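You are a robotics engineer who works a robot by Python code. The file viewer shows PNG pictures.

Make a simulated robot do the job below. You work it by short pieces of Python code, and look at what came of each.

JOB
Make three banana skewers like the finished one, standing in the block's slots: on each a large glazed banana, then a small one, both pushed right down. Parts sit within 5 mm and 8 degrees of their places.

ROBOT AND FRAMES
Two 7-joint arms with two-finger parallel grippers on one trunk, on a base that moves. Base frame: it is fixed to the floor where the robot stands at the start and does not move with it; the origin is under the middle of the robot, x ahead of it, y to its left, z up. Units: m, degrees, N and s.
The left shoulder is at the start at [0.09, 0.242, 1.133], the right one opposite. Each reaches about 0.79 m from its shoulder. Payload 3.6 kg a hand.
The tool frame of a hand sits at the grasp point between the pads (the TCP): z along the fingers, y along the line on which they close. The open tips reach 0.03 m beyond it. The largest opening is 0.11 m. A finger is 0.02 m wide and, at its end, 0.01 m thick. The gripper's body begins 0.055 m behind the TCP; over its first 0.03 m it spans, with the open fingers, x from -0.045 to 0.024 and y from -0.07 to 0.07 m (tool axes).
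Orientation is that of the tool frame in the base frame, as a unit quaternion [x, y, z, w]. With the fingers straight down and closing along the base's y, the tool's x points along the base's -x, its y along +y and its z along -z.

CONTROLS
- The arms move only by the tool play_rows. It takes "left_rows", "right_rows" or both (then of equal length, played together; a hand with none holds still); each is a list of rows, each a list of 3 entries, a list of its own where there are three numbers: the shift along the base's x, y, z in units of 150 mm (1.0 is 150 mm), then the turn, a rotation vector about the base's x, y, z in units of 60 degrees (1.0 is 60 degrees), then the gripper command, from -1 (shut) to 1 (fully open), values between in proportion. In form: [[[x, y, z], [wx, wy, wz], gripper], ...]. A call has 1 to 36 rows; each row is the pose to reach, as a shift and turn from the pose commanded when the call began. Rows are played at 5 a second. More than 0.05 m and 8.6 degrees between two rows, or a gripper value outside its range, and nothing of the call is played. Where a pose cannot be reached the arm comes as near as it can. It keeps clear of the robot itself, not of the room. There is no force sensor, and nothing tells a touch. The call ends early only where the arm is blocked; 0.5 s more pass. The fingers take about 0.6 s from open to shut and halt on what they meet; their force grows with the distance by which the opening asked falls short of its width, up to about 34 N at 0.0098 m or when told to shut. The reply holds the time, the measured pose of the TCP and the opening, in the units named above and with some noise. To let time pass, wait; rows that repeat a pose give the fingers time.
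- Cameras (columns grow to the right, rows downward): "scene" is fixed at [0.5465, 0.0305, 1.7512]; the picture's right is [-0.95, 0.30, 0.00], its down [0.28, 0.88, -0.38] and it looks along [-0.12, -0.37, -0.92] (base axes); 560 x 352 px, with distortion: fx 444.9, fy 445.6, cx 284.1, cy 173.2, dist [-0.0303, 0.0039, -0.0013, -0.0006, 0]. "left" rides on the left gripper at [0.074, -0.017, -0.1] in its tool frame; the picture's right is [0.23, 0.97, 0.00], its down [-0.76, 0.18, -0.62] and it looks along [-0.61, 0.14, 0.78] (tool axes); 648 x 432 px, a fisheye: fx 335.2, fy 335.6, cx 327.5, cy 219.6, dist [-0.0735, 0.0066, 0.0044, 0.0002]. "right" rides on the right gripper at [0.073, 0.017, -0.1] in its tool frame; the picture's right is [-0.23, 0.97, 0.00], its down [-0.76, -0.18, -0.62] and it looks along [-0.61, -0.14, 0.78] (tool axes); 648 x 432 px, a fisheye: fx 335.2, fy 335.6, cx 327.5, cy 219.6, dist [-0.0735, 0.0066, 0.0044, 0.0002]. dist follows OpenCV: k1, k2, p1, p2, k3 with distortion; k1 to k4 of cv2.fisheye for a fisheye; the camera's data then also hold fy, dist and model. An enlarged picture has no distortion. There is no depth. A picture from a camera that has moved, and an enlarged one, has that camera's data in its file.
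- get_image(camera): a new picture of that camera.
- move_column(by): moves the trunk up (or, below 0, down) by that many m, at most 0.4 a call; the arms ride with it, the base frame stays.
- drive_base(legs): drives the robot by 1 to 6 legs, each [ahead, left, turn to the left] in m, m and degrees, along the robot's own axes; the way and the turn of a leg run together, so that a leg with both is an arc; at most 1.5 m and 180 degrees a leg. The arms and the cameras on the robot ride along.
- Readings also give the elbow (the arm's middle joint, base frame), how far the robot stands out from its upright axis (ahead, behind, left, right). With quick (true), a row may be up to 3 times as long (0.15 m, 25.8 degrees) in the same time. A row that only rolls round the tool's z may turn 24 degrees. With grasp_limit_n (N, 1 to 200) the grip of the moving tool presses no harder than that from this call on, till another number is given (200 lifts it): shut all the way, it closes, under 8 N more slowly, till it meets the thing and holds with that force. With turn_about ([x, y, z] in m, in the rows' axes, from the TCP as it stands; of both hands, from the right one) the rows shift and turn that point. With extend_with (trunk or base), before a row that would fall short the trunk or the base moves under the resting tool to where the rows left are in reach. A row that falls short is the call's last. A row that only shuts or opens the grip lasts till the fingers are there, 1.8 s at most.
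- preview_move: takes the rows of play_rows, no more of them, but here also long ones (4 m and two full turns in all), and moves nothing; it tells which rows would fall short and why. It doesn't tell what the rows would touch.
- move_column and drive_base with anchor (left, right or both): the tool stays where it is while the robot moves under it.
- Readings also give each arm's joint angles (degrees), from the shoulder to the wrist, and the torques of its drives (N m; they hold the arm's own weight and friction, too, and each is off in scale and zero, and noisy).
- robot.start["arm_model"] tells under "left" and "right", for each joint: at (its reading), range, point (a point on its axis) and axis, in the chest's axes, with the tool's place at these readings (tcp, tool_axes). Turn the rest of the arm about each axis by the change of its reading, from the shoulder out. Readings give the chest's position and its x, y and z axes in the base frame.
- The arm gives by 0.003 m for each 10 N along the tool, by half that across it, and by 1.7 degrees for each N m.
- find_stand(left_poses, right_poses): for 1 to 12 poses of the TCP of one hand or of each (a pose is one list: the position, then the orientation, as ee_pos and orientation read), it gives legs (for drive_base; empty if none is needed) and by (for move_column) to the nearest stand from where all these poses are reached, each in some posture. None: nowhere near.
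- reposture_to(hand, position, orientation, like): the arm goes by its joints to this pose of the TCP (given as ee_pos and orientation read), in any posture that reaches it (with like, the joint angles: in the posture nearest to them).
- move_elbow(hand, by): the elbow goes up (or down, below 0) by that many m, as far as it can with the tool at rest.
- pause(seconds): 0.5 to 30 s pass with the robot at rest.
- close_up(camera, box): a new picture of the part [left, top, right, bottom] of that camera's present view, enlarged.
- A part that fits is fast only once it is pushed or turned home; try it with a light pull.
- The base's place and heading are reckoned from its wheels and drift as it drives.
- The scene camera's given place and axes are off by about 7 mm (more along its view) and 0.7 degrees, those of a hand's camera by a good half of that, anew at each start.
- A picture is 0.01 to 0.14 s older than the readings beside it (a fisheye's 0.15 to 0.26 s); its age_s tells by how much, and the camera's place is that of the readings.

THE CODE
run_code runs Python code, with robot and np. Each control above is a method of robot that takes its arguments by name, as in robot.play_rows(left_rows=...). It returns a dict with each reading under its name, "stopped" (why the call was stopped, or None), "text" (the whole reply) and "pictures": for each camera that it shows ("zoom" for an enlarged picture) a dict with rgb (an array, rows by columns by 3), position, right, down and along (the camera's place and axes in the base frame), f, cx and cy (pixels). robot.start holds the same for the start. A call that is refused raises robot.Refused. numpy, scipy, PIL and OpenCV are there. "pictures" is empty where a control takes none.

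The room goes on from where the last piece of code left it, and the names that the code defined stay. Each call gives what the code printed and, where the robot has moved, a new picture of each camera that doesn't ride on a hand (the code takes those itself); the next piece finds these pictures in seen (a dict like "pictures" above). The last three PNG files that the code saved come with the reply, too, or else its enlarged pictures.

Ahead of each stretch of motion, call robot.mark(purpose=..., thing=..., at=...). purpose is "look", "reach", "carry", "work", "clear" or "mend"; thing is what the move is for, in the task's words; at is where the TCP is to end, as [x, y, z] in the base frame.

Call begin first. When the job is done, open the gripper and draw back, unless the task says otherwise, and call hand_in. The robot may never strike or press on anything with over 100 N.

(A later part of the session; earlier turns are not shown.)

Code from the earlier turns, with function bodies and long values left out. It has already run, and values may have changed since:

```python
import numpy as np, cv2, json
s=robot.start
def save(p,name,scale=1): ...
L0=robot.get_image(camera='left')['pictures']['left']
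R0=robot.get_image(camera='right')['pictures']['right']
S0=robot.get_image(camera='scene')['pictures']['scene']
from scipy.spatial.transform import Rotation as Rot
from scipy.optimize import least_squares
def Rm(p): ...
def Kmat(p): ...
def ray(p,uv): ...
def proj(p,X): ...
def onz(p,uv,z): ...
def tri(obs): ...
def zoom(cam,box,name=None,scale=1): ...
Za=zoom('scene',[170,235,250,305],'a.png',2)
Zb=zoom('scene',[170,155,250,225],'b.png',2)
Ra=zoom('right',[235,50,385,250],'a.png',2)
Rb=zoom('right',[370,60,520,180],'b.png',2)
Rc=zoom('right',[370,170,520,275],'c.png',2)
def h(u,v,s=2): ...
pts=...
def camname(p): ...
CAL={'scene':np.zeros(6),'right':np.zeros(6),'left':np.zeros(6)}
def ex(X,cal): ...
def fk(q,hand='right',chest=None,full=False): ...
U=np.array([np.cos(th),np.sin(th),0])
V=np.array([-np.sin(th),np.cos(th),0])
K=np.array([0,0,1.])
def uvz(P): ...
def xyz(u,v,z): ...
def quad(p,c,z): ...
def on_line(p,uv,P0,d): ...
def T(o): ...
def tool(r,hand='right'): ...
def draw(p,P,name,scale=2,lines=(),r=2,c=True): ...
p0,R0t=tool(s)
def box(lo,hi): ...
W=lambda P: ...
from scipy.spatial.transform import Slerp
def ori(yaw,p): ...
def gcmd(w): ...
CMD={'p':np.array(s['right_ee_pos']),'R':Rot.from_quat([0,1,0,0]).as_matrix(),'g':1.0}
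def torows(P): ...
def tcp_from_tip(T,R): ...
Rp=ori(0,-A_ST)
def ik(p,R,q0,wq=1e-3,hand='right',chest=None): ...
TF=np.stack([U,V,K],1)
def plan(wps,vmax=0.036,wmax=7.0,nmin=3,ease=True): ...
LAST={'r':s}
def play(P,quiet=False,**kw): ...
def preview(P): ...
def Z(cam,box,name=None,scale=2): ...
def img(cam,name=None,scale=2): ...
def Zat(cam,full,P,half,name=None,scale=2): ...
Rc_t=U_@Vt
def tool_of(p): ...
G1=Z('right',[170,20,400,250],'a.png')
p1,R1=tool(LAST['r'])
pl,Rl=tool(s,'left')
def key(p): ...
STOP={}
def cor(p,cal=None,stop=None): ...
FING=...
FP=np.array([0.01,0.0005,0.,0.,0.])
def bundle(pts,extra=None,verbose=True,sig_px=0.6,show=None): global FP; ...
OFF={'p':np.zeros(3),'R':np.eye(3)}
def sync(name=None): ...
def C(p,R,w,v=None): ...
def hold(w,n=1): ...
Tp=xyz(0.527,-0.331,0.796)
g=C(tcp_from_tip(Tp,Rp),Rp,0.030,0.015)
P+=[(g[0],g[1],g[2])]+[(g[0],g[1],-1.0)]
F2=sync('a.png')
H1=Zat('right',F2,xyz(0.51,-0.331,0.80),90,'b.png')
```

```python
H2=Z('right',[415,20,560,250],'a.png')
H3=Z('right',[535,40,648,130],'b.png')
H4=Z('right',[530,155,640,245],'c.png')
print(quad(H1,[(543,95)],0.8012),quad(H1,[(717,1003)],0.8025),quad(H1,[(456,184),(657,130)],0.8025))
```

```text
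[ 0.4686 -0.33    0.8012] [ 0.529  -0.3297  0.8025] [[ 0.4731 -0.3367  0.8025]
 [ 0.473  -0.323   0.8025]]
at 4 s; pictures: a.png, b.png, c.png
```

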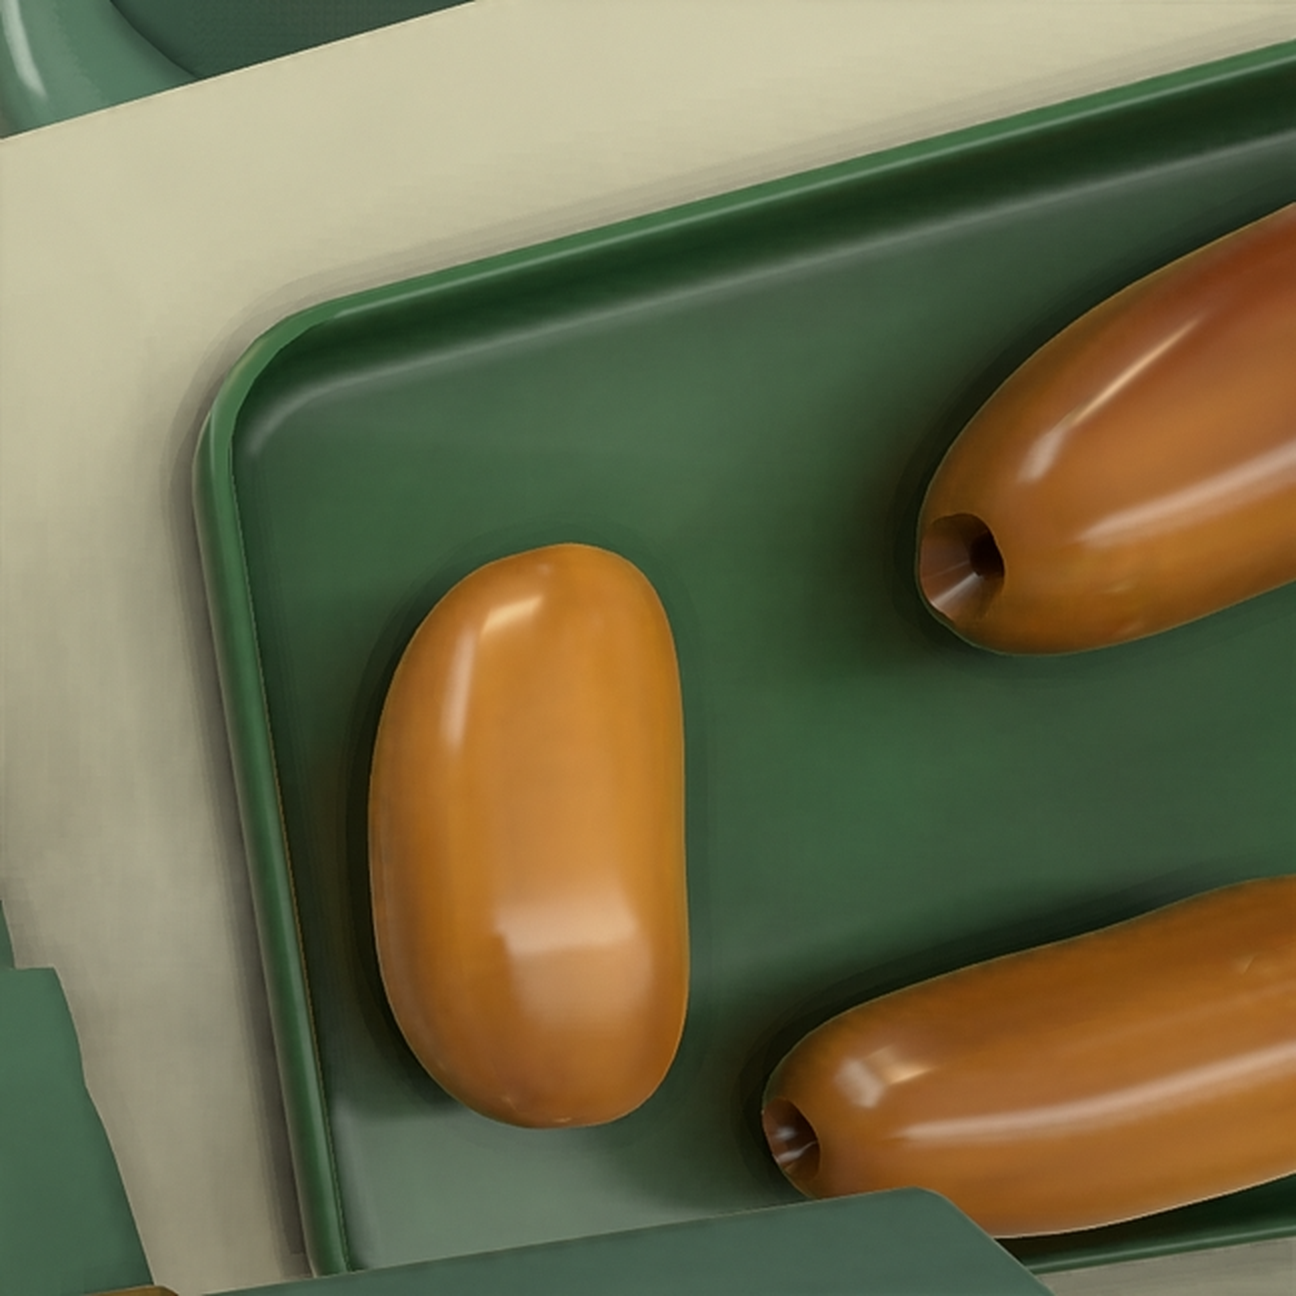

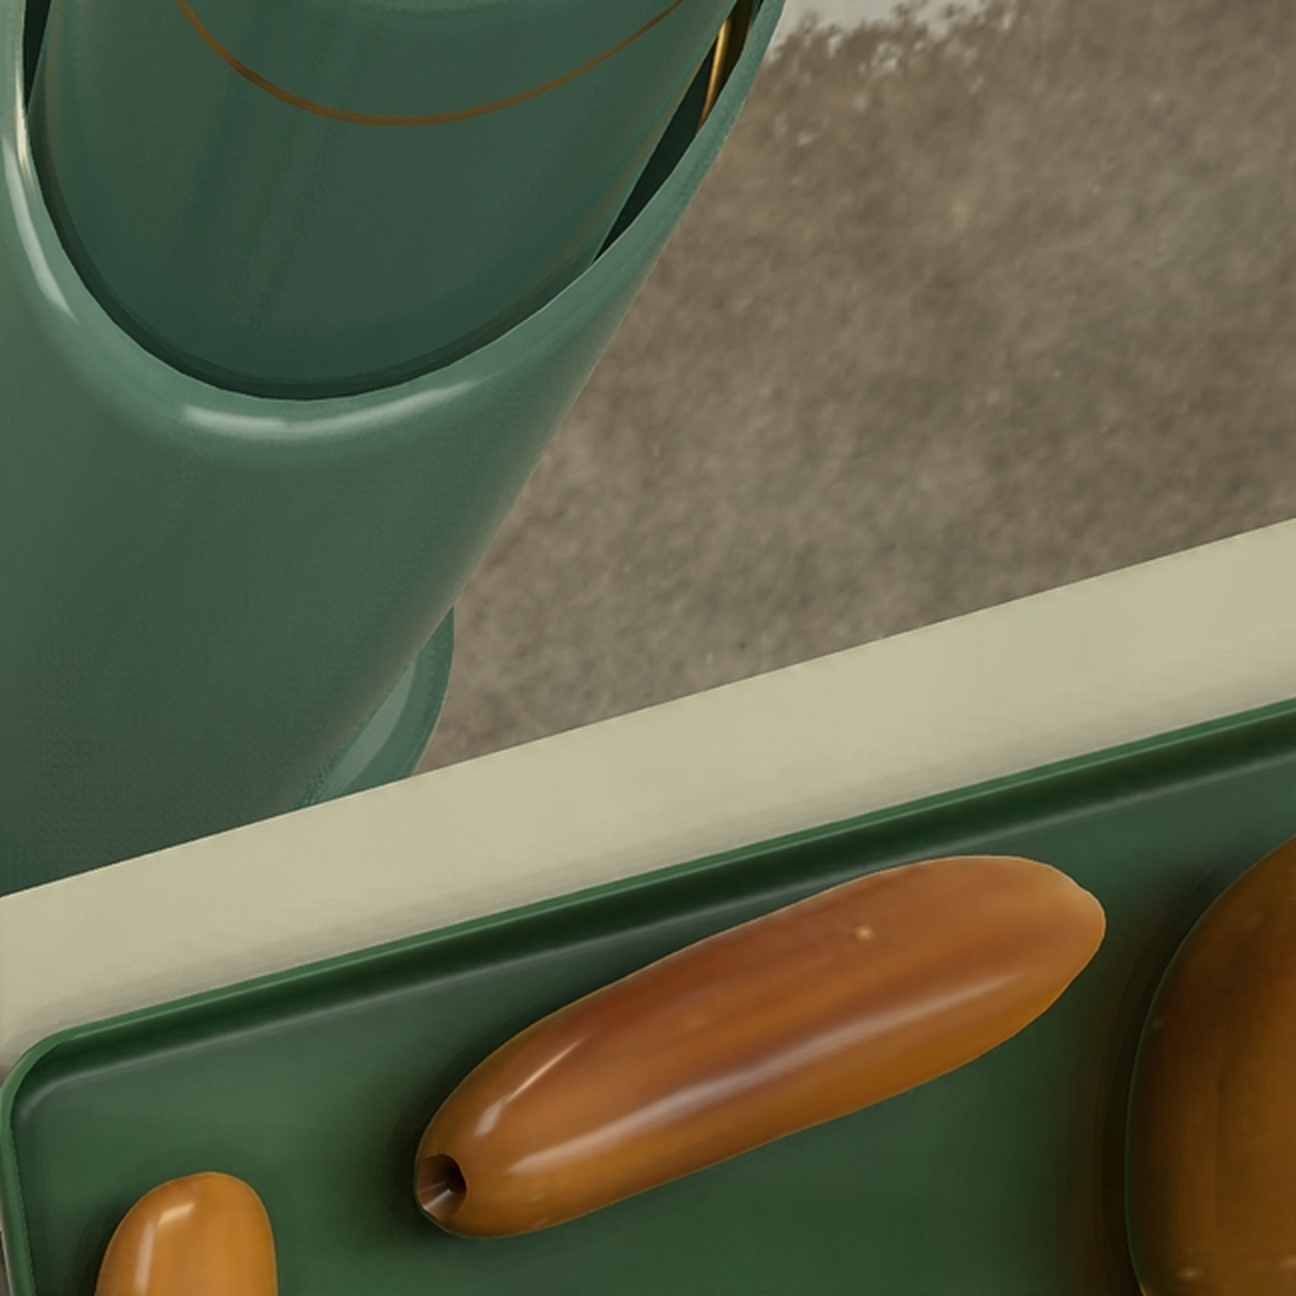

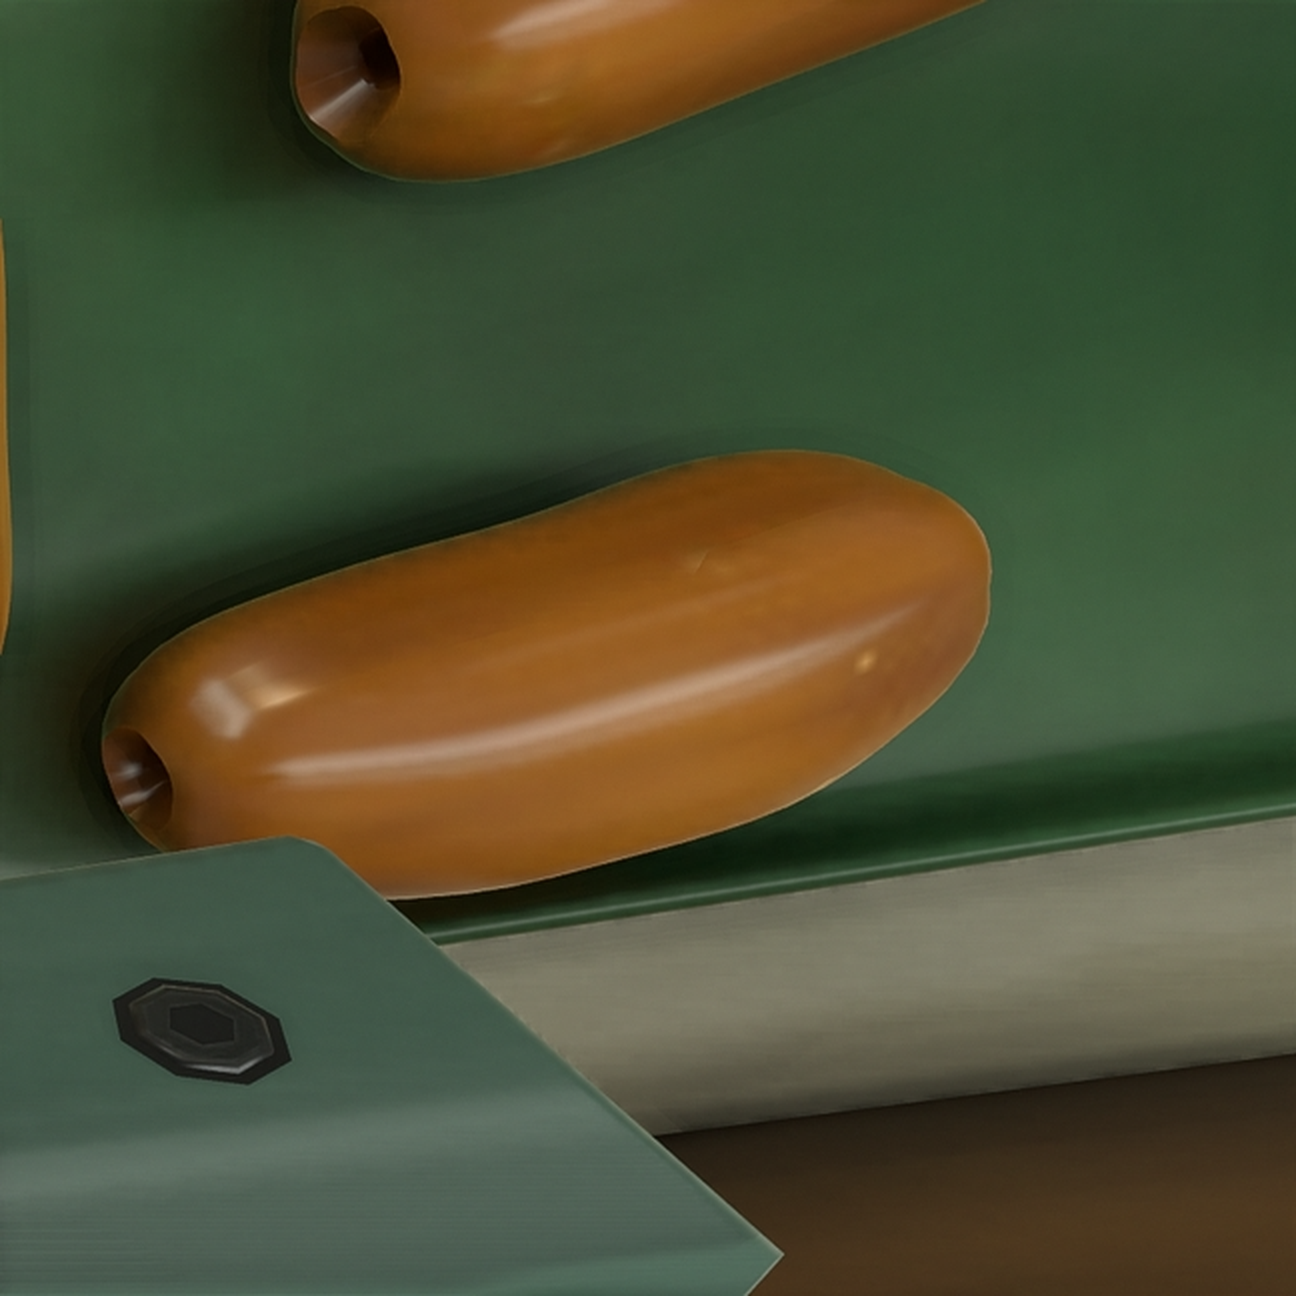

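```python
ZT=0.8353; ZTAB=0.7813
SL=[xyz(0.6682,-0.2289+0.0719*i,ZT) for i in range(4)]
def seg(a,b,r,n=12): return [(np.array(a)+(np.array(b)-np.array(a))*t,r) for t in np.linspace(0,1,n)]
BAN={'S1':((0.562,-0.2525,0.798),(0.5,-0.251,0.798),0.016),'S2':((0.568,-0.228,0.797),(0.560,-0.167,0.797),0.016),'L1':((0.5106,-0.2087,0.799),(0.494,-0.124,0.799),0.018),
     'L2':((0.572,-0.078,0.799),(0.485,-0.077,0.799),0.018),'L3':((0.564,-0.002,0.799),(0.491,-0.049,0.799),0.018),'S3':((0.548,0.035,0.798),(0.486,0.042,0.798),0.016)}
STAND={3:1.012}   # slot -> top of fruit
def hand_spheres(w):
    S=[(np.array([0.083,0.02,-0.111]),0.019,'cam')]+[(p,r,'cam') for p,r in seg([0.03,0.005,-0.12],[0.08,0.02,-0.111],0.01,4)]
    for sy in (-1,1):
        for x in (-0.005,0.005):
            S+=[(p,r,'finger') for p,r in seg([x,sy*(w/2+0.005),0.025],[x,sy*(w/2+0.005),0.0],0.0055,5)]
        S+=[(p,r,'finger') for p,r in seg([0,sy*(w/2+0.009),-0.005],[0,sy*(w/2+0.009),-0.05],0.011,5)]
    for x in (-0.008,0.008):
        for z in (-0.07,-0.09): S+=[(p,r,'body') for p,r in seg([x,-0.046,z],[x,0.046,z],0.017,7)]
    S+=[(p,r,'body') for p,r in seg([-0.03,-0.015,-0.07],[-0.03,0.015,-0.07],0.017,3)]
    S+=[(p,r,'wrist') for p,r in seg([0,0,-0.135],[0,0,-0.19],0.048,3)]
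    return S
def boxd(P,lo,hi):
    d=np.maximum(np.maximum(np.array(lo)-P,P-np.array(hi)),0); return np.linalg.norm(d,axis=1)
def capd(P,a,b,r):
    a=np.array(a);b=np.array(b);t=np.clip((P-a)@(b-a)/((b-a)@(b-a)),0,1); return np.linalg.norm(P-a-t[:,None]*(b-a),axis=1)-r
def clearance(P,load=(),skip=(),thr=0.02,wmin=0.013):
    best={}; prev=(CMD['p'],CMD['R'],CMD['g'])
    for i,(p,R,g) in enumerate(P):
        for t in (0.5,1):
            pp=prev[0]+(p-prev[0])*t+OFF['p']; RR=OFF['R']@Slerp([0,1],Rot.from_matrix([prev[1],R]))(t).as_matrix()
            S=hand_spheres(max((g+1)*0.055,wmin))+[(a,b,'load') for a,b in load]
            Q=uvz(np.array([a[0] for a in S])@RR.T+pp); rr=np.array([a[1] for a in S]); nm=[a[2] for a in S]
            ob={'table':boxd(Q,(0.434,-0.445,0.7),(0.8,0.8,ZTAB)),'block':boxd(Q,(0.6185,-0.2755,0.7),(0.7175,0.033,ZT)),'wall':0.80-Q[:,0],
                'rail':np.minimum(boxd(Q,(0.5095,-0.431,0.7),(0.5185,-0.311,0.7985)),boxd(Q,(0.648,-0.431,0.7),(0.658,-0.311,0.7985))),
                'lefthand':boxd(Q,(0.27,-0.04,1.0),(0.40,0.13,1.25))}
            for k,(a,b,r) in BAN.items():
                a=np.array(a);b=np.array(b);d=(b-a)/np.linalg.norm(b-a); ob[k]=capd(Q,a+d*r*.8,b-d*r*.8,r)
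            for k,top in STAND.items():
                c=uvz(SL[k]); ob['stick%d'%(k+1)]=capd(Q,c,c+[0,0,0.2],0.004)
                if top: ob['fruit%d'%(k+1)]=capd(Q,c+[0,0,0.04],[c[0],c[1],top-0.012],0.02)
            for k,d in ob.items():
                if k in skip: continue
                d=d-rr
                for n in set(nm):
                    m=min(d[j] for j in range(len(S)) if nm[j]==n)
                    if m<thr and m<best.get((n,k),(9,))[0]: best[(n,k)]=(round(float(m),4),i)
        prev=(p,R,g)
    print('clear:',len(P),best)
def frame(ax,wd):
    ax=ax/np.linalg.norm(ax); wd=wd-ax*(wd@ax); wd/=np.linalg.norm(wd); return np.stack([ax,wd,np.cross(ax,wd)],1)
def inhand_set(F,E,ax):
    tp,tR=tool_of(F); return {'E':tR.T@(E-tp),'ax':tR.T@(ax/np.linalg.norm(ax))}
def place_pose(H,E,ax=K,wd=V):
    R=frame(ax,wd)@frame(H['ax'],np.array([0,1.,0])).T
    return E-R@H['E'],R
HS=inhand_set(F2,xyz(0.4686,-0.330,0.8007),xyz(0.0604,0.0003,0)); print(HS)
load=seg(HS['E']+0.004*HS['ax'],HS['E']+0.234*HS['ax'],0.003,24)
tp,tR=tool_of(F2)
ph,Rh=place_pose(HS,SL[2]+0.008*K)
wps=[C(tp+xyz(0,0.003,0.035),ori(0,-26),0,0.025),C(xyz(0.59,-0.23,0.925),ori(0,14),0),C(ph+xyz(-0.006,-0.015,0.018),ori(0,54),0),C(ph,Rh,0,0.015)]
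P=plan(wps); clearance(P,load); preview(P)
```

```text
{'E': array([0.0523, 0.0004, 0.055 ]), 'ax': array([-0.8675,  0.0024, -0.4975])}
clear: 16 {('finger', 'table'): (0.0169, 0), ('load', 'rail'): (0.0045, 0), ('finger', 'rail'): (0.0064, 0), ('load', 'block'): (0.009, 15)}
preview: 16 every row is in reach
at 4 s; pictures: scene
```

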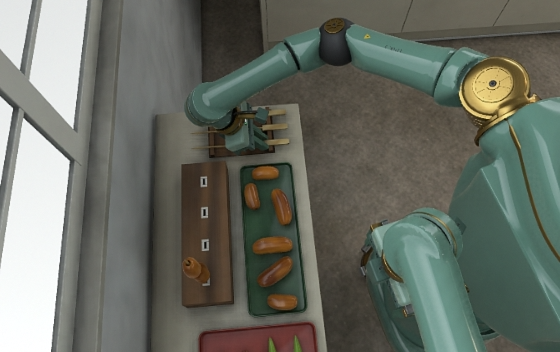

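```python
robot.mark(purpose='carry',thing='skewer stick',at=(ph-0.04*K).tolist())
r=play(P)
```

```text
rows 16 stopped None t 8.1 uvz [ 0.6464 -0.0835  0.9169] err mm [0.6 0.3 1.1] rot err [-0.13 -0.13  0.2 ] w 0.0128
  q [62.1, 41.3, -64.1, 111.7, 34.4, -97.0, 104.5] tau [18.32, 1.41, 5.63, 2.16, -0.97, -0.29, -0.04] elbow [0.2909, -0.4297, 0.9869] chest [0.0709, 0.0003, 1.1379]
at 8 s; pictures: scene
```

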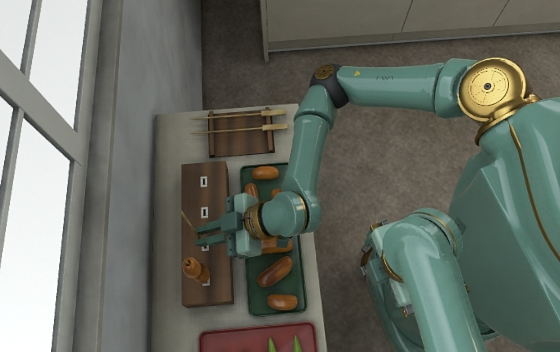

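```python
F3=sync('a.png')
I1=Zat('right',F3,SL[2]+0.015*K,60,'b.png')
I2=Zat('scene',S0,SL[2]+0.08*K,34,'c.png')
```

```text
tool [ 0.6469 -0.0841  0.9163] off mm [ 1.1 -0.4  0.5] rot [-0.16 -0.16  0.34]
at 8 s; pictures: a.png, b.png, c.png
```

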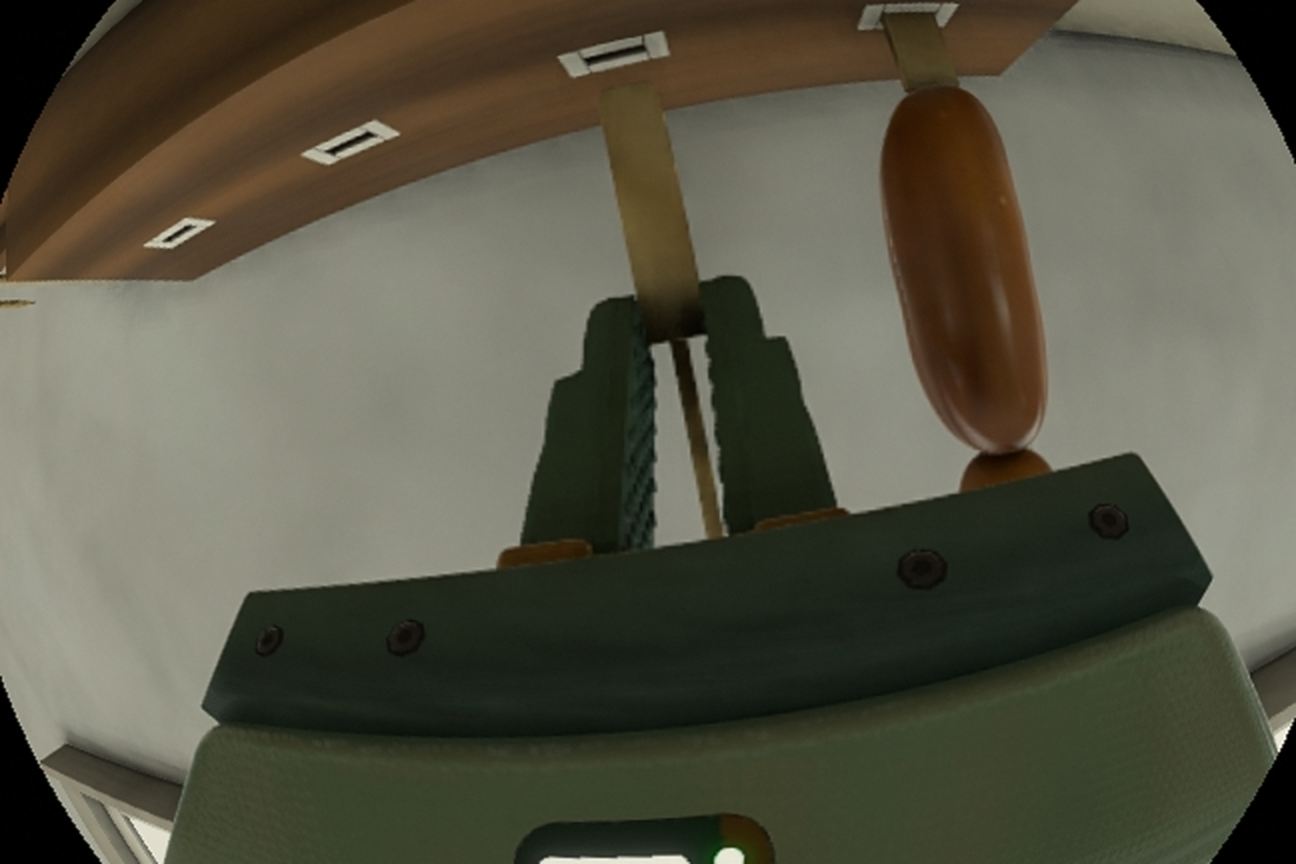

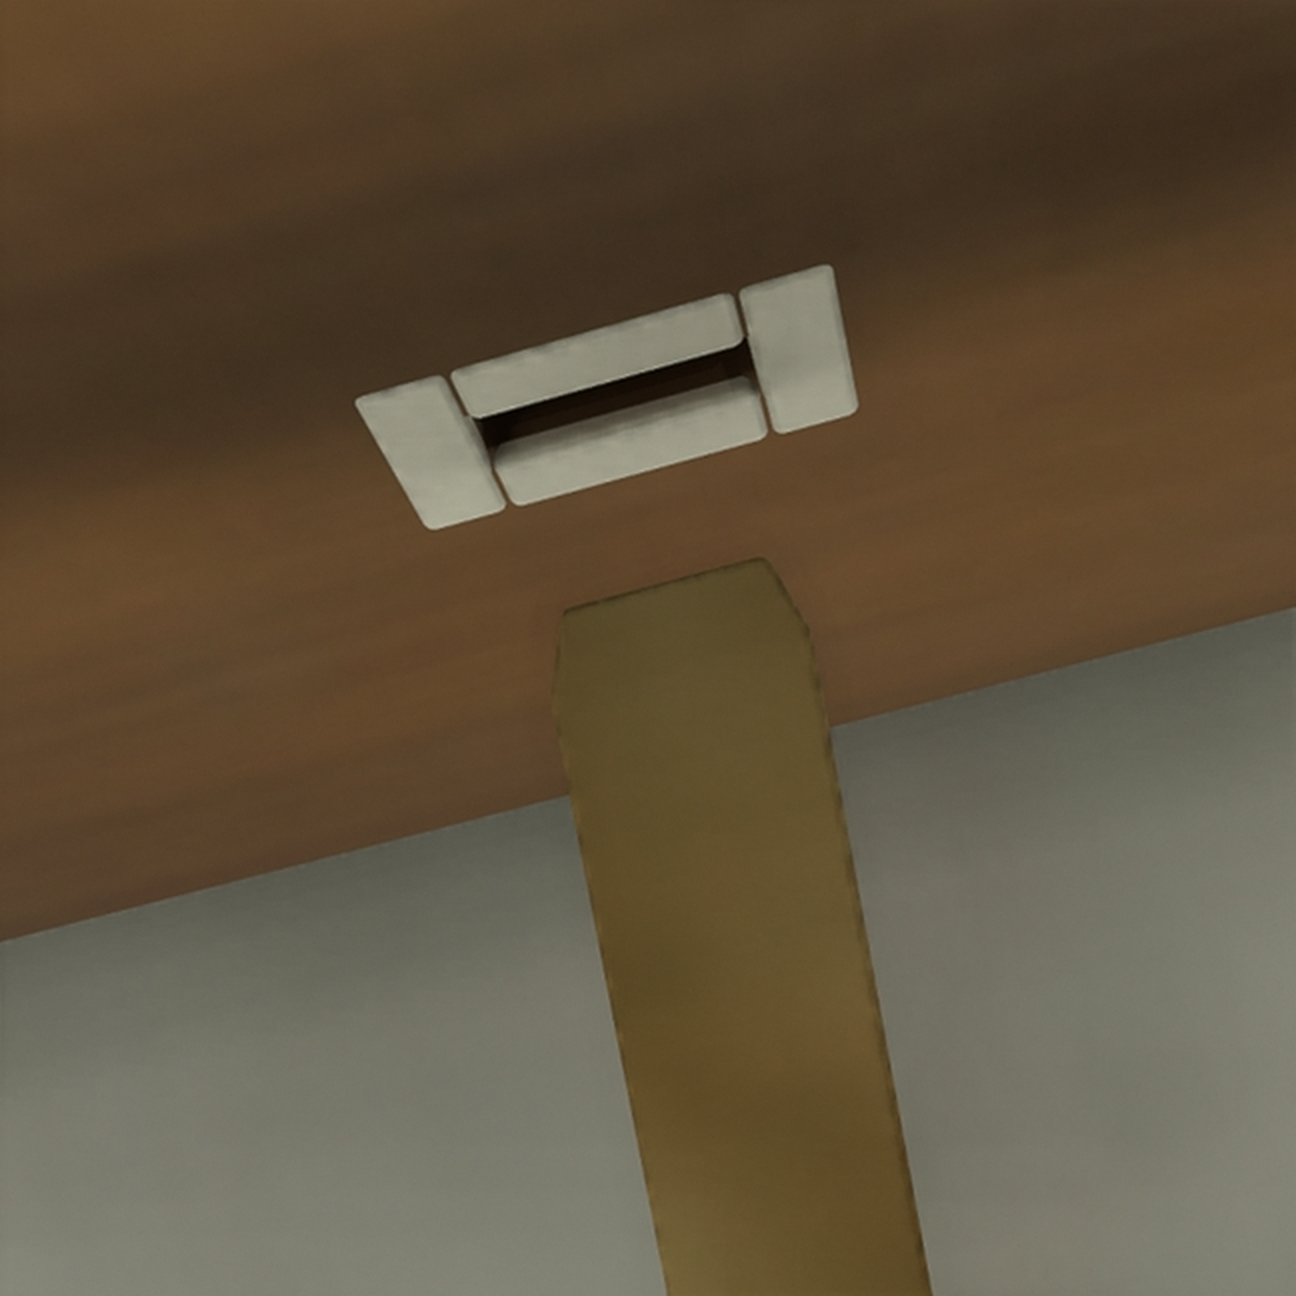

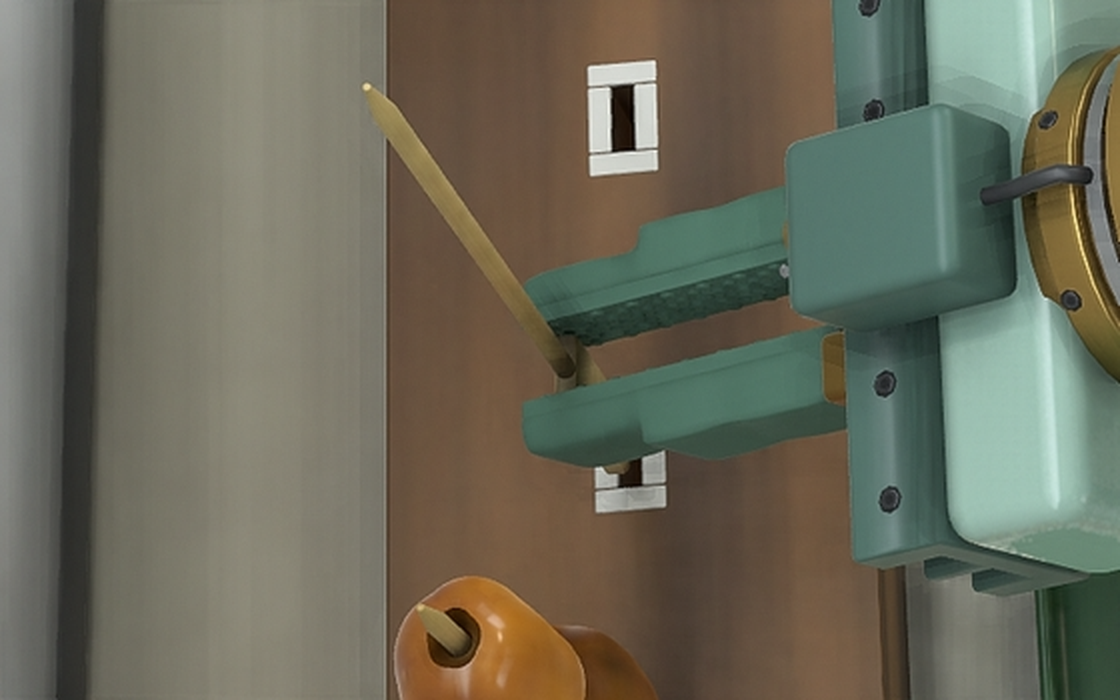

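```python
I3=Z('right',[60,40,220,140],'a.png')
I4=Z('right',[400,0,540,260],'b.png')
I5=Zat('scene',S0,SL[2]+0.03*K,22,'c.png')
print(I5['f'])
```

```text
3522.2
at 8 s; pictures: a.png, b.png, c.png
```

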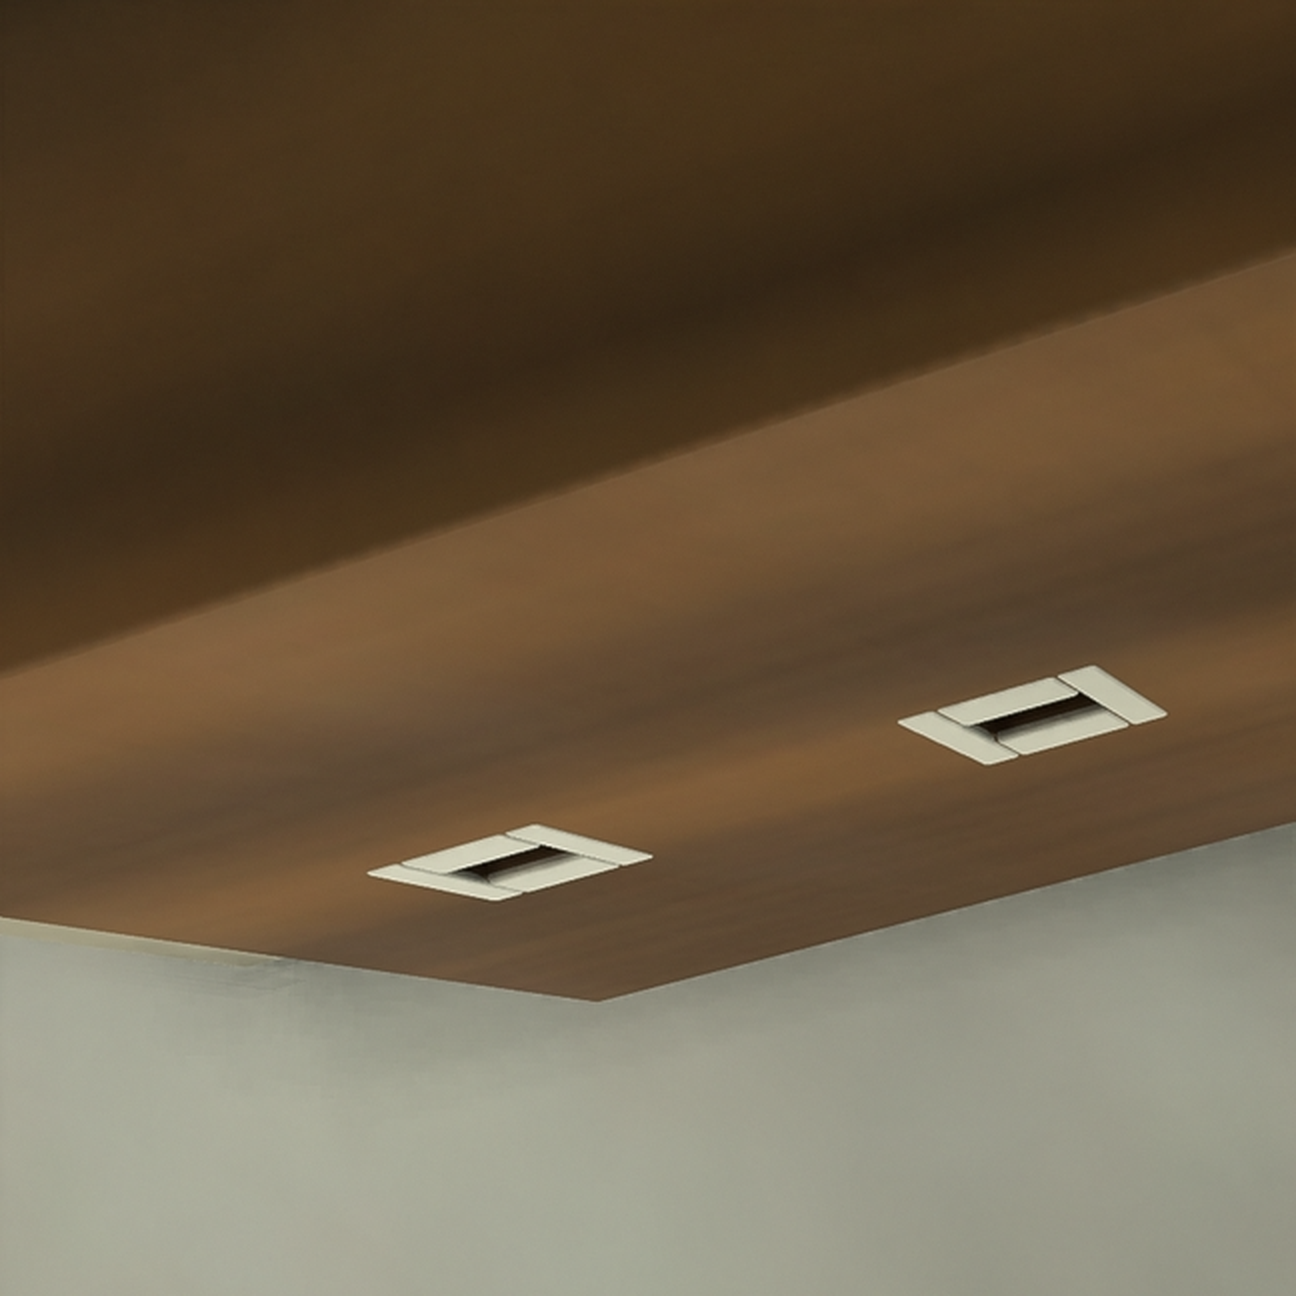

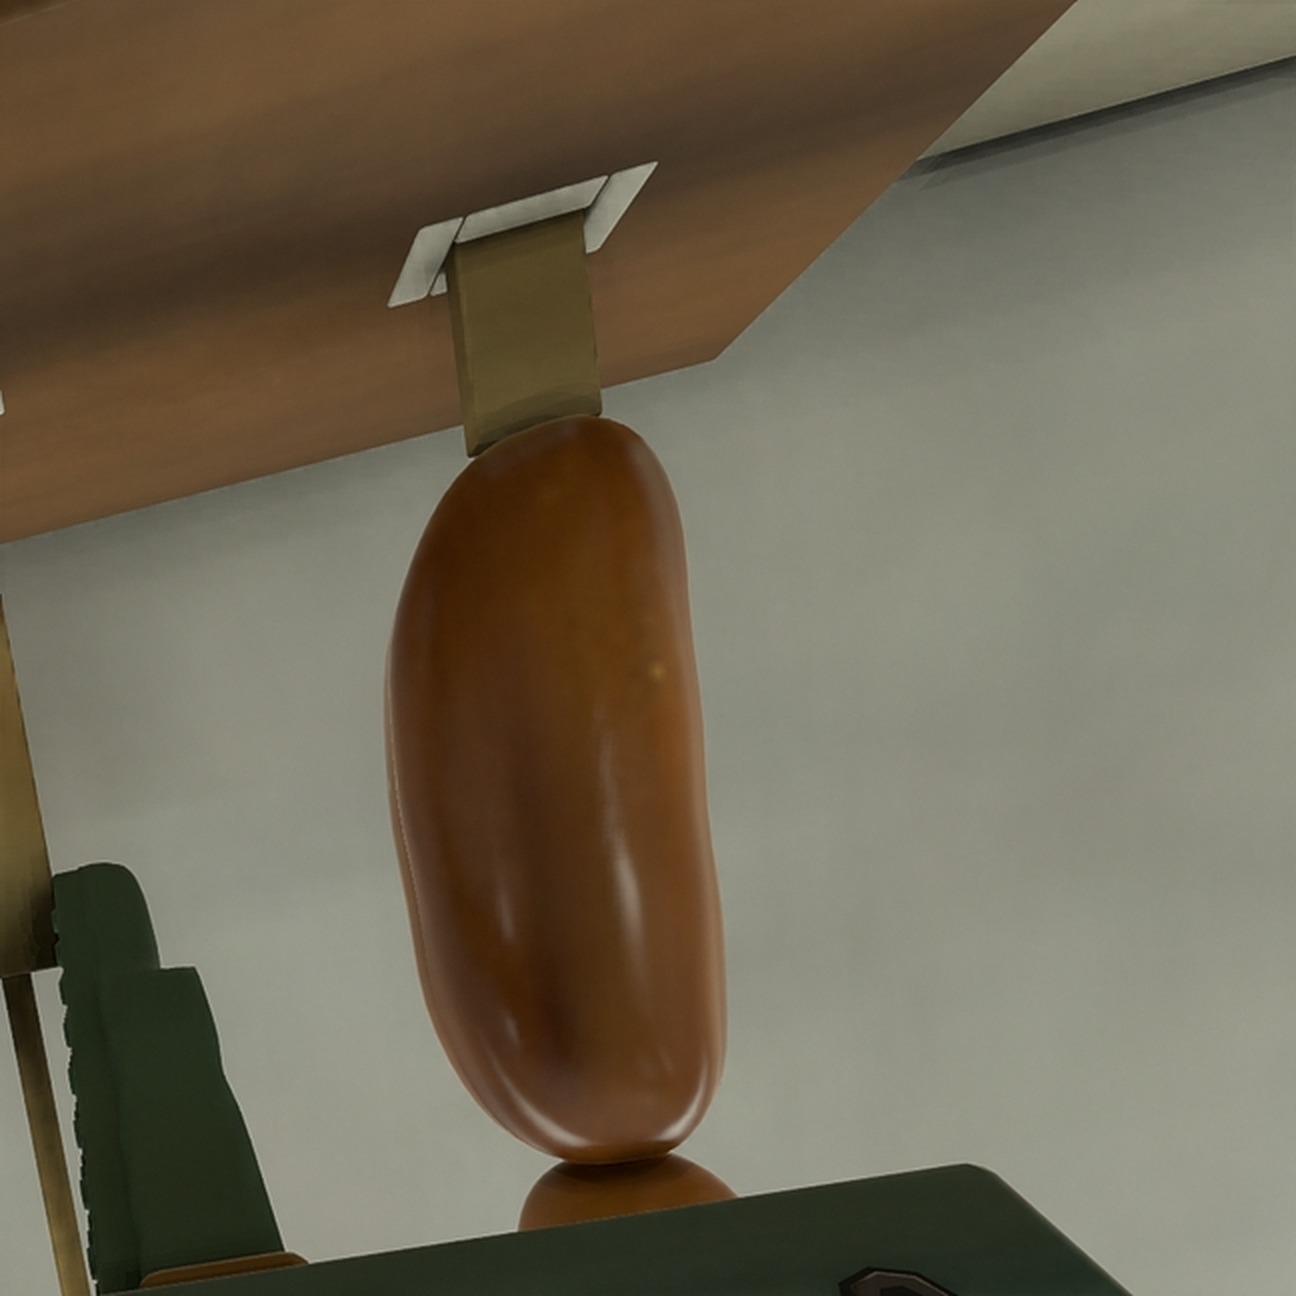

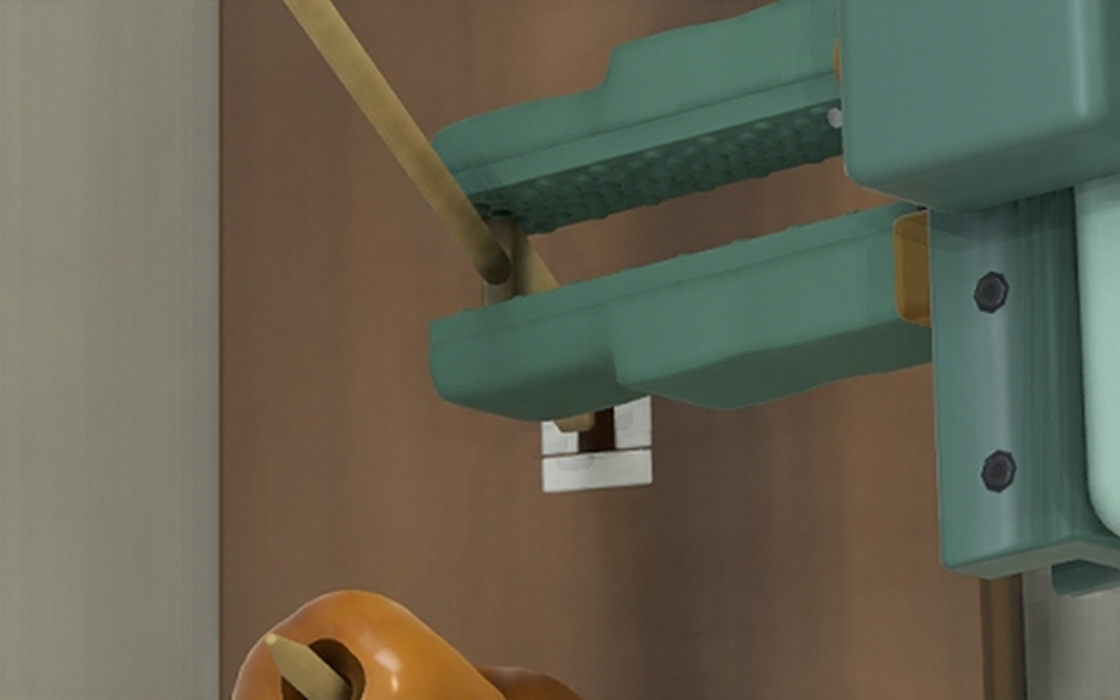

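```python
pts['s1_mm'].append((I3,h(367,874)));pts['s1_mp'].append((I3,h(534,823)));pts['s1_pp'].append((I3,h(655,856)))
pts['s1_pm']=[(Zb,h(465,216)),(Rc,h(283,776)),(I3,h(497,902))]
pts['s2_mm'].append((I3,h(897,722)));pts['s2_mp'].append((I3,h(1094,664)));pts['s2_pp'].append((I3,h(1170,714)))
pts['s2_pm']=[(Zb,h(471,522)),(Rc,h(677,776)),(I3,h(987,766))]
pts['s3_mm']=[(Za,h(548,41)),(I1,h(353,399))]
pts['s3_mp']=[(Za,h(551,154)),(I1,h(832,263)),(I5,h(653,483))]
pts['s3_pp']=[(Za,h(481,160)),(I1,h(860,412)),(I5,h(543,493))]
pts['s3_pm']=[(Za,h(478,46)),(I1,h(428,531)),(Rc,h(1072,776))]
pts['s4_mp']=[(Za,h(558,501)),(I4,h(658,161))]
pts['blk_far_r_top'].append((I3,h(599,1002)))
pts['rail_near_l_far'].append((H1,h(950,797)))
pts['shB_r'].append((H1,h(76,1128)));pts['shB_l'].append((H1,h(252,1094)))
pts['L1_hole_m'].append((H2,h(961,568)));pts['S2_hole_m'].append((H4,h(138,778)))
def ex2(X,cal):
    r=ex(X,cal); z=np.array([X[k][2] for k in X if k[0]=='s' and k[1].isdigit()]); return r+list((z-z.mean())/0.0002)
cal,X=bundle(pts,ex2)
```

```text
scene [ 2.4299  1.6467 -3.8529] [0.2634 0.1662 0.1829]
right [-3.7691  3.9377  1.6897] [ 0.2969 -0.2981 -0.4044]
left [ 2.8896 -1.7697 -1.2281] [-0.0187  0.3063  0.417 ]
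(np.float64(0.2978), np.float64(-0.4163), np.float64(1.1578)) [ 0.099  -0.169   0.0902] [0.0132 0.0666 0.0269]
(np.float64(0.446), np.float64(-0.4217), np.float64(0.9455)) [-0.1139  0.3364 -0.4677] [ 0.0032  0.0044 -0.0129]
(np.float64(0.4645), np.float64(-0.4255), np.float64(0.9792)) [-0.0293 -0.0568  0.3714] [-0.0155 -0.0622 -0.0059]
(np.float64(0.4962), np.float64(-0.1808), np.float64(0.9027)) [ 0.0378  0.0511 -0.0651] [ 0.0059 -0.0308 -0.0054]
finger [ 9.6165  0.9278 -0.0918  0.1385 -0.7017] [ 0.3  0.5  0.5 -0.6 -0.  -1.2 -0.1  0.3 -0.8  0.4 -0.3  0.6]
tipA [ 0.7043 -0.411   0.7998] [[-0.0, -0.1], [0.0, -0.1], [0.1, 0.2]]
tipB [ 0.7042 -0.371   0.7997] [[0.1, 0.0], [-0.1, -0.0], [0.1, 0.4]]
tipC [ 0.7041 -0.3308  0.7997] [[-0.1, 0.0], [0.1, -0.1], [-0.3, -0.0]]
shA_r [ 0.5296 -0.418   0.8019] [[0.4, -0.3], [0.6, -0.4], [-1.0, -1.8], [0.3, 0.8]]
shA_l [ 0.5296 -0.4042  0.8018] [[0.8, -0.5], [1.4, -0.5], [1.5, 0.8], [-1.0, 0.6]]
shB_r [ 0.5297 -0.378   0.8017] [[-0.1, -0.1], [0.7, -0.1], [0.0, -0.7], [0.1, -0.0], [-0.2, 0.1]]
shB_l [ 0.5297 -0.3643  0.8017] [[0.3, -0.3], [0.5, 0.1], [1.1, 0.9], [-0.7, -0.2], [0.1, 0.1]]
shC_r [ 0.5295 -0.3379  0.802 ] [[0.6, -0.1], [0.3, -0.4], [-0.5, -0.6], [0.2, 0.7]]
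shC_l [ 0.5295 -0.3242  0.8019] [[0.6, -0.3], [0.3, -0.0], [0.5, 0.5], [-0.2, 0.2]]
endA [ 0.4694 -0.4118  0.8009] [[-0.3, -0.5], [-0.6, 0.2], [0.6, -0.4]]
endB [ 0.4692 -0.3716  0.8006] [[-0.6, 0.5], [-0.8, 0.1], [0.2, -0.4]]
endC [ 0.4691 -0.3314  0.8006] [[-0.3, 0.5], [-0.4, 0.1], [0.0, -0.2]]
slot1 [ 0.6689 -0.2287  0.8346] [[-0.0, 0.1], [-0.2, -0.1], [0.5, -0.1]]
slot2 [ 0.6688 -0.1566  0.8345] [[0.1, 0.3], [-0.2, 0.0]]
blk_near_r_top [ 0.6194 -0.2754  0.8342] [[-0.0, 0.2], [0.1, -0.1], [-1.5, -0.2]]
blk_far_r_top [ 0.7185 -0.2752  0.8342] [[-0.1, 0.1], [0.2, 0.4], [-0.3, -0.0]]
blk_near_r_bot [ 0.6191 -0.2756  0.7803] [[-0.3, -0.3], [0.3, 0.1], [0.3, -0.7]]
blk_near_l_top [0.6188 0.0339 0.8342] [[0.1, -0.3], [0.1, 0.2]]
blk_near_l_bot [0.6187 0.0337 0.7805] [[-0.1, 0.2], [-0.0, -0.1]]
rack_base_nl [ 0.5043 -0.3118  0.782 ] [[0.0, 0.8], [-0.2, -0.1], [-1.1, 0.5]]
rail_far_l [ 0.6583 -0.3113  0.7975] [[0.2, 0.3], [-0.2, 0.3]]
rail_near_r [ 0.5097 -0.4314  0.7965] [[-1.5, 0.2], [-0.5, 0.1], [0.2, -0.7]]
s1_mm [ 0.6618 -0.2411  0.8346] [[-0.3, 0.4], [0.0, 0.2], [-0.2, 0.0]]
s1_mp [ 0.6614 -0.2166  0.8346] [[-0.1, -0.7], [0.1, -0.8], [0.3, 0.1]]
s1_pp [ 0.6759 -0.2164  0.8346] [[-0.0, -0.3], [0.0, -0.4], [0.2, 0.1]]
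rail_near_l_far [ 0.5187 -0.3115  0.7966] [[0.4, 0.1], [-0.3, 0.2], [0.1, -0.1], [0.0, 0.1]]
L1_hole_m [ 0.5107 -0.2084  0.7973] [[-0.5, -0.6], [-0.5, 0.4], [0.5, 0.1]]
S2_hole_m [ 0.5688 -0.2281  0.7954] [[0.6, 1.0], [-0.1, 0.1], [-0.3, -0.3]]
s2_mm [ 0.6616 -0.1689  0.8346] [[0.1, 0.0], [0.0, 0.1], [0.0, 0.1], [-0.1, -0.1]]
s2_mp [ 0.6616 -0.1445  0.8345] [[-0.1, -0.3], [-0.3, 0.0], [0.0, -0.5], [0.4, 0.3]]
s2_pp [ 0.676  -0.1444  0.8345] [[-0.2, -0.2], [0.4, 0.0], [0.0, 0.1], [-0.2, -0.0]]
s1_pm [ 0.6762 -0.2411  0.8347] [[0.0, 0.5], [-0.3, 0.1], [-0.1, -0.1]]
s2_pm [ 0.676  -0.169   0.8347] [[-0.0, 0.1], [-0.1, 0.1], [-0.1, -0.2]]
s3_mm [ 0.6613 -0.0969  0.8347] [[-0.1, -0.1], [0.0, -0.0]]
s3_mp [ 0.6613 -0.0724  0.8347] [[-0.4, 0.0], [-0.0, -0.0], [0.2, 0.1]]
s3_pp [ 0.6759 -0.0724  0.8346] [[-0.0, 0.1], [-0.0, -0.0], [-0.0, -0.0]]
s3_pm [ 0.676  -0.0969  0.8346] [[0.3, 0.3], [-0.1, 0.0], [-0.1, 0.3]]
s4_mp [ 0.6613 -0.0005  0.8346] [[-0.1, -0.2], [0.1, 0.0]]
at 8 s; pictures: none, as the robot has not moved
```

```python
ZT=0.8346; ZTAB=0.7804
SL=[xyz(0.6688,-0.2288,ZT),xyz(0.6688,-0.1567,ZT),xyz(0.6686,-0.0847,ZT),xyz(0.6686,-0.0127,ZT)]
def onu(p,uv,u):
    q=cor(p); d=ray(q,uv); return q['position']+d*(u-q['position']@U)/(d@U)
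def tool_c(p):
    q=dict(p); c=STOP.get(key(p),np.zeros(6)); R=cor(p,{p['cam']:np.zeros(6)}); return tool_of(R)
print('pick',quad(H1,[(543,95)],0.8006),quad(H1,[(717,1003)],0.8018))
E=onz(cor(H1),h(543,95),0.8006); Sh=onz(cor(H1),h(717,1003),0.8018); E[2]=Sh[2]=0.7998
tp,tR=tool_c(H1); HS={'E':tR.T@(E-tp),'ax':tR.T@(Sh-E)/np.linalg.norm(Sh-E)}
tp,tR=tool_c(I1); En=tp+tR@HS['E']; ax=tR@HS['ax']
print('pred end',uvz(En),'axis',uvz(ax),'slot',uvz(SL[2]))
print('seen end at u',uvz(onu(I1,h(663,584),En@U-0.0008)))
print('pred tip',uvz(En+0.235*ax),'seen tip',uvz(onz(cor(I2),h(367,88),En[2]+0.235)))
print('seen shoulder',uvz(onz(cor(I5),h(497,266),En[2]+0.0603)), 'seen end corner',uvz(onz(cor(I5),h(583,430),En[2])))
print('finished: shoulder',uvz(onu(I4,h(478,453),0.667)),uvz(onu(I4,h(601,413),0.667)),'junction',uvz(onu(I4,h(615,1161),0.668)))
print('finished tip', [uvz(onz(cor(Za),h(311,251),z)) for z in (1.03,1.032,1.034,1.036)])
```

```text
pick [ 0.4686 -0.3303  0.8006] [ 0.5297 -0.3299  0.8018]
pred end [ 0.6699 -0.0839  0.8433] axis [0.0002 0.0035 1.    ] slot [ 0.6686 -0.0847  0.8346]
seen end at u [ 0.6691 -0.084   0.8434]
pred tip [ 0.67   -0.0831  1.0783] seen tip [ 0.6701 -0.0829  1.0783]
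seen shoulder [ 0.6697 -0.0844  0.9036] seen end corner [ 0.6691 -0.0781  0.8433]
finished: shoulder [ 0.667  -0.0198  0.8565] [ 0.667  -0.0062  0.8556] junction [ 0.668  -0.0138  0.9423]
finished tip [array([ 0.6717, -0.0118,  1.03  ]), array([ 0.6713, -0.0113,  1.032 ]), array([ 0.6709, -0.0109,  1.034 ]), array([ 0.6705, -0.0104,  1.036 ])]
at 8 s; pictures: none, as the robot has not moved
```

```python
def sync(name=None):
    F=img('right',name); tp,tR=tool_c(F)
    OFF['p']=tp-CMD['p']; OFF['R']=tR@CMD['R'].T
    print('tool',uvz(tp),'off mm',np.round(uvz(OFF['p'])*1000,1),'rot',np.round(np.degrees(TF.T@Rot.from_matrix(OFF['R']).as_rotvec()),2))
    return F
def where(H,F):
    tp,tR=tool_c(F); return uvz(tp+tR@H['E']),uvz(tR@H['ax'])
sync()
p1_,R1_=place_pose(HS,SL[2]+0.003*K); p2_,_=place_pose(HS,SL[2]-0.004*K)
P=plan([C(p1_,R1_,0,0.004),C(p2_,R1_,0,0.004)],ease=False)
r=play(P)
F4=sync(); print(where(HS,F4))
J1=Zat('right',F4,SL[2]+0.015*K,60,'a.png')
```

```text
tool [ 0.6468 -0.0842  0.9163] off mm [ 1.  -0.4  0.5] rot [-0.16 -0.14  0.31]
rows 4 stopped None t 9.1 uvz [ 0.6451 -0.0844  0.9083] err mm [0.7 0.4 5.2] rot err [-0.28 -0.27 -0.22] w 0.0128
  q [60.8, 41.2, -64.5, 111.4, 32.4, -96.4, 105.4] tau [14.41, 1.0, 3.69, 1.25, -0.06, -0.01, 0.07] elbow [0.291, -0.4265, 0.9803] chest [0.0693, -0.0002, 1.1377]
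tool [ 0.6438 -0.0864  0.9065] off mm [-0.6 -1.6  3.4] rot [-0.44 -0.38 -0.18]
(array([ 0.6672, -0.0865,  0.8336]), array([-0.0042,  0.0049,  1.    ]))
at 9 s; pictures: scene, a.png
```

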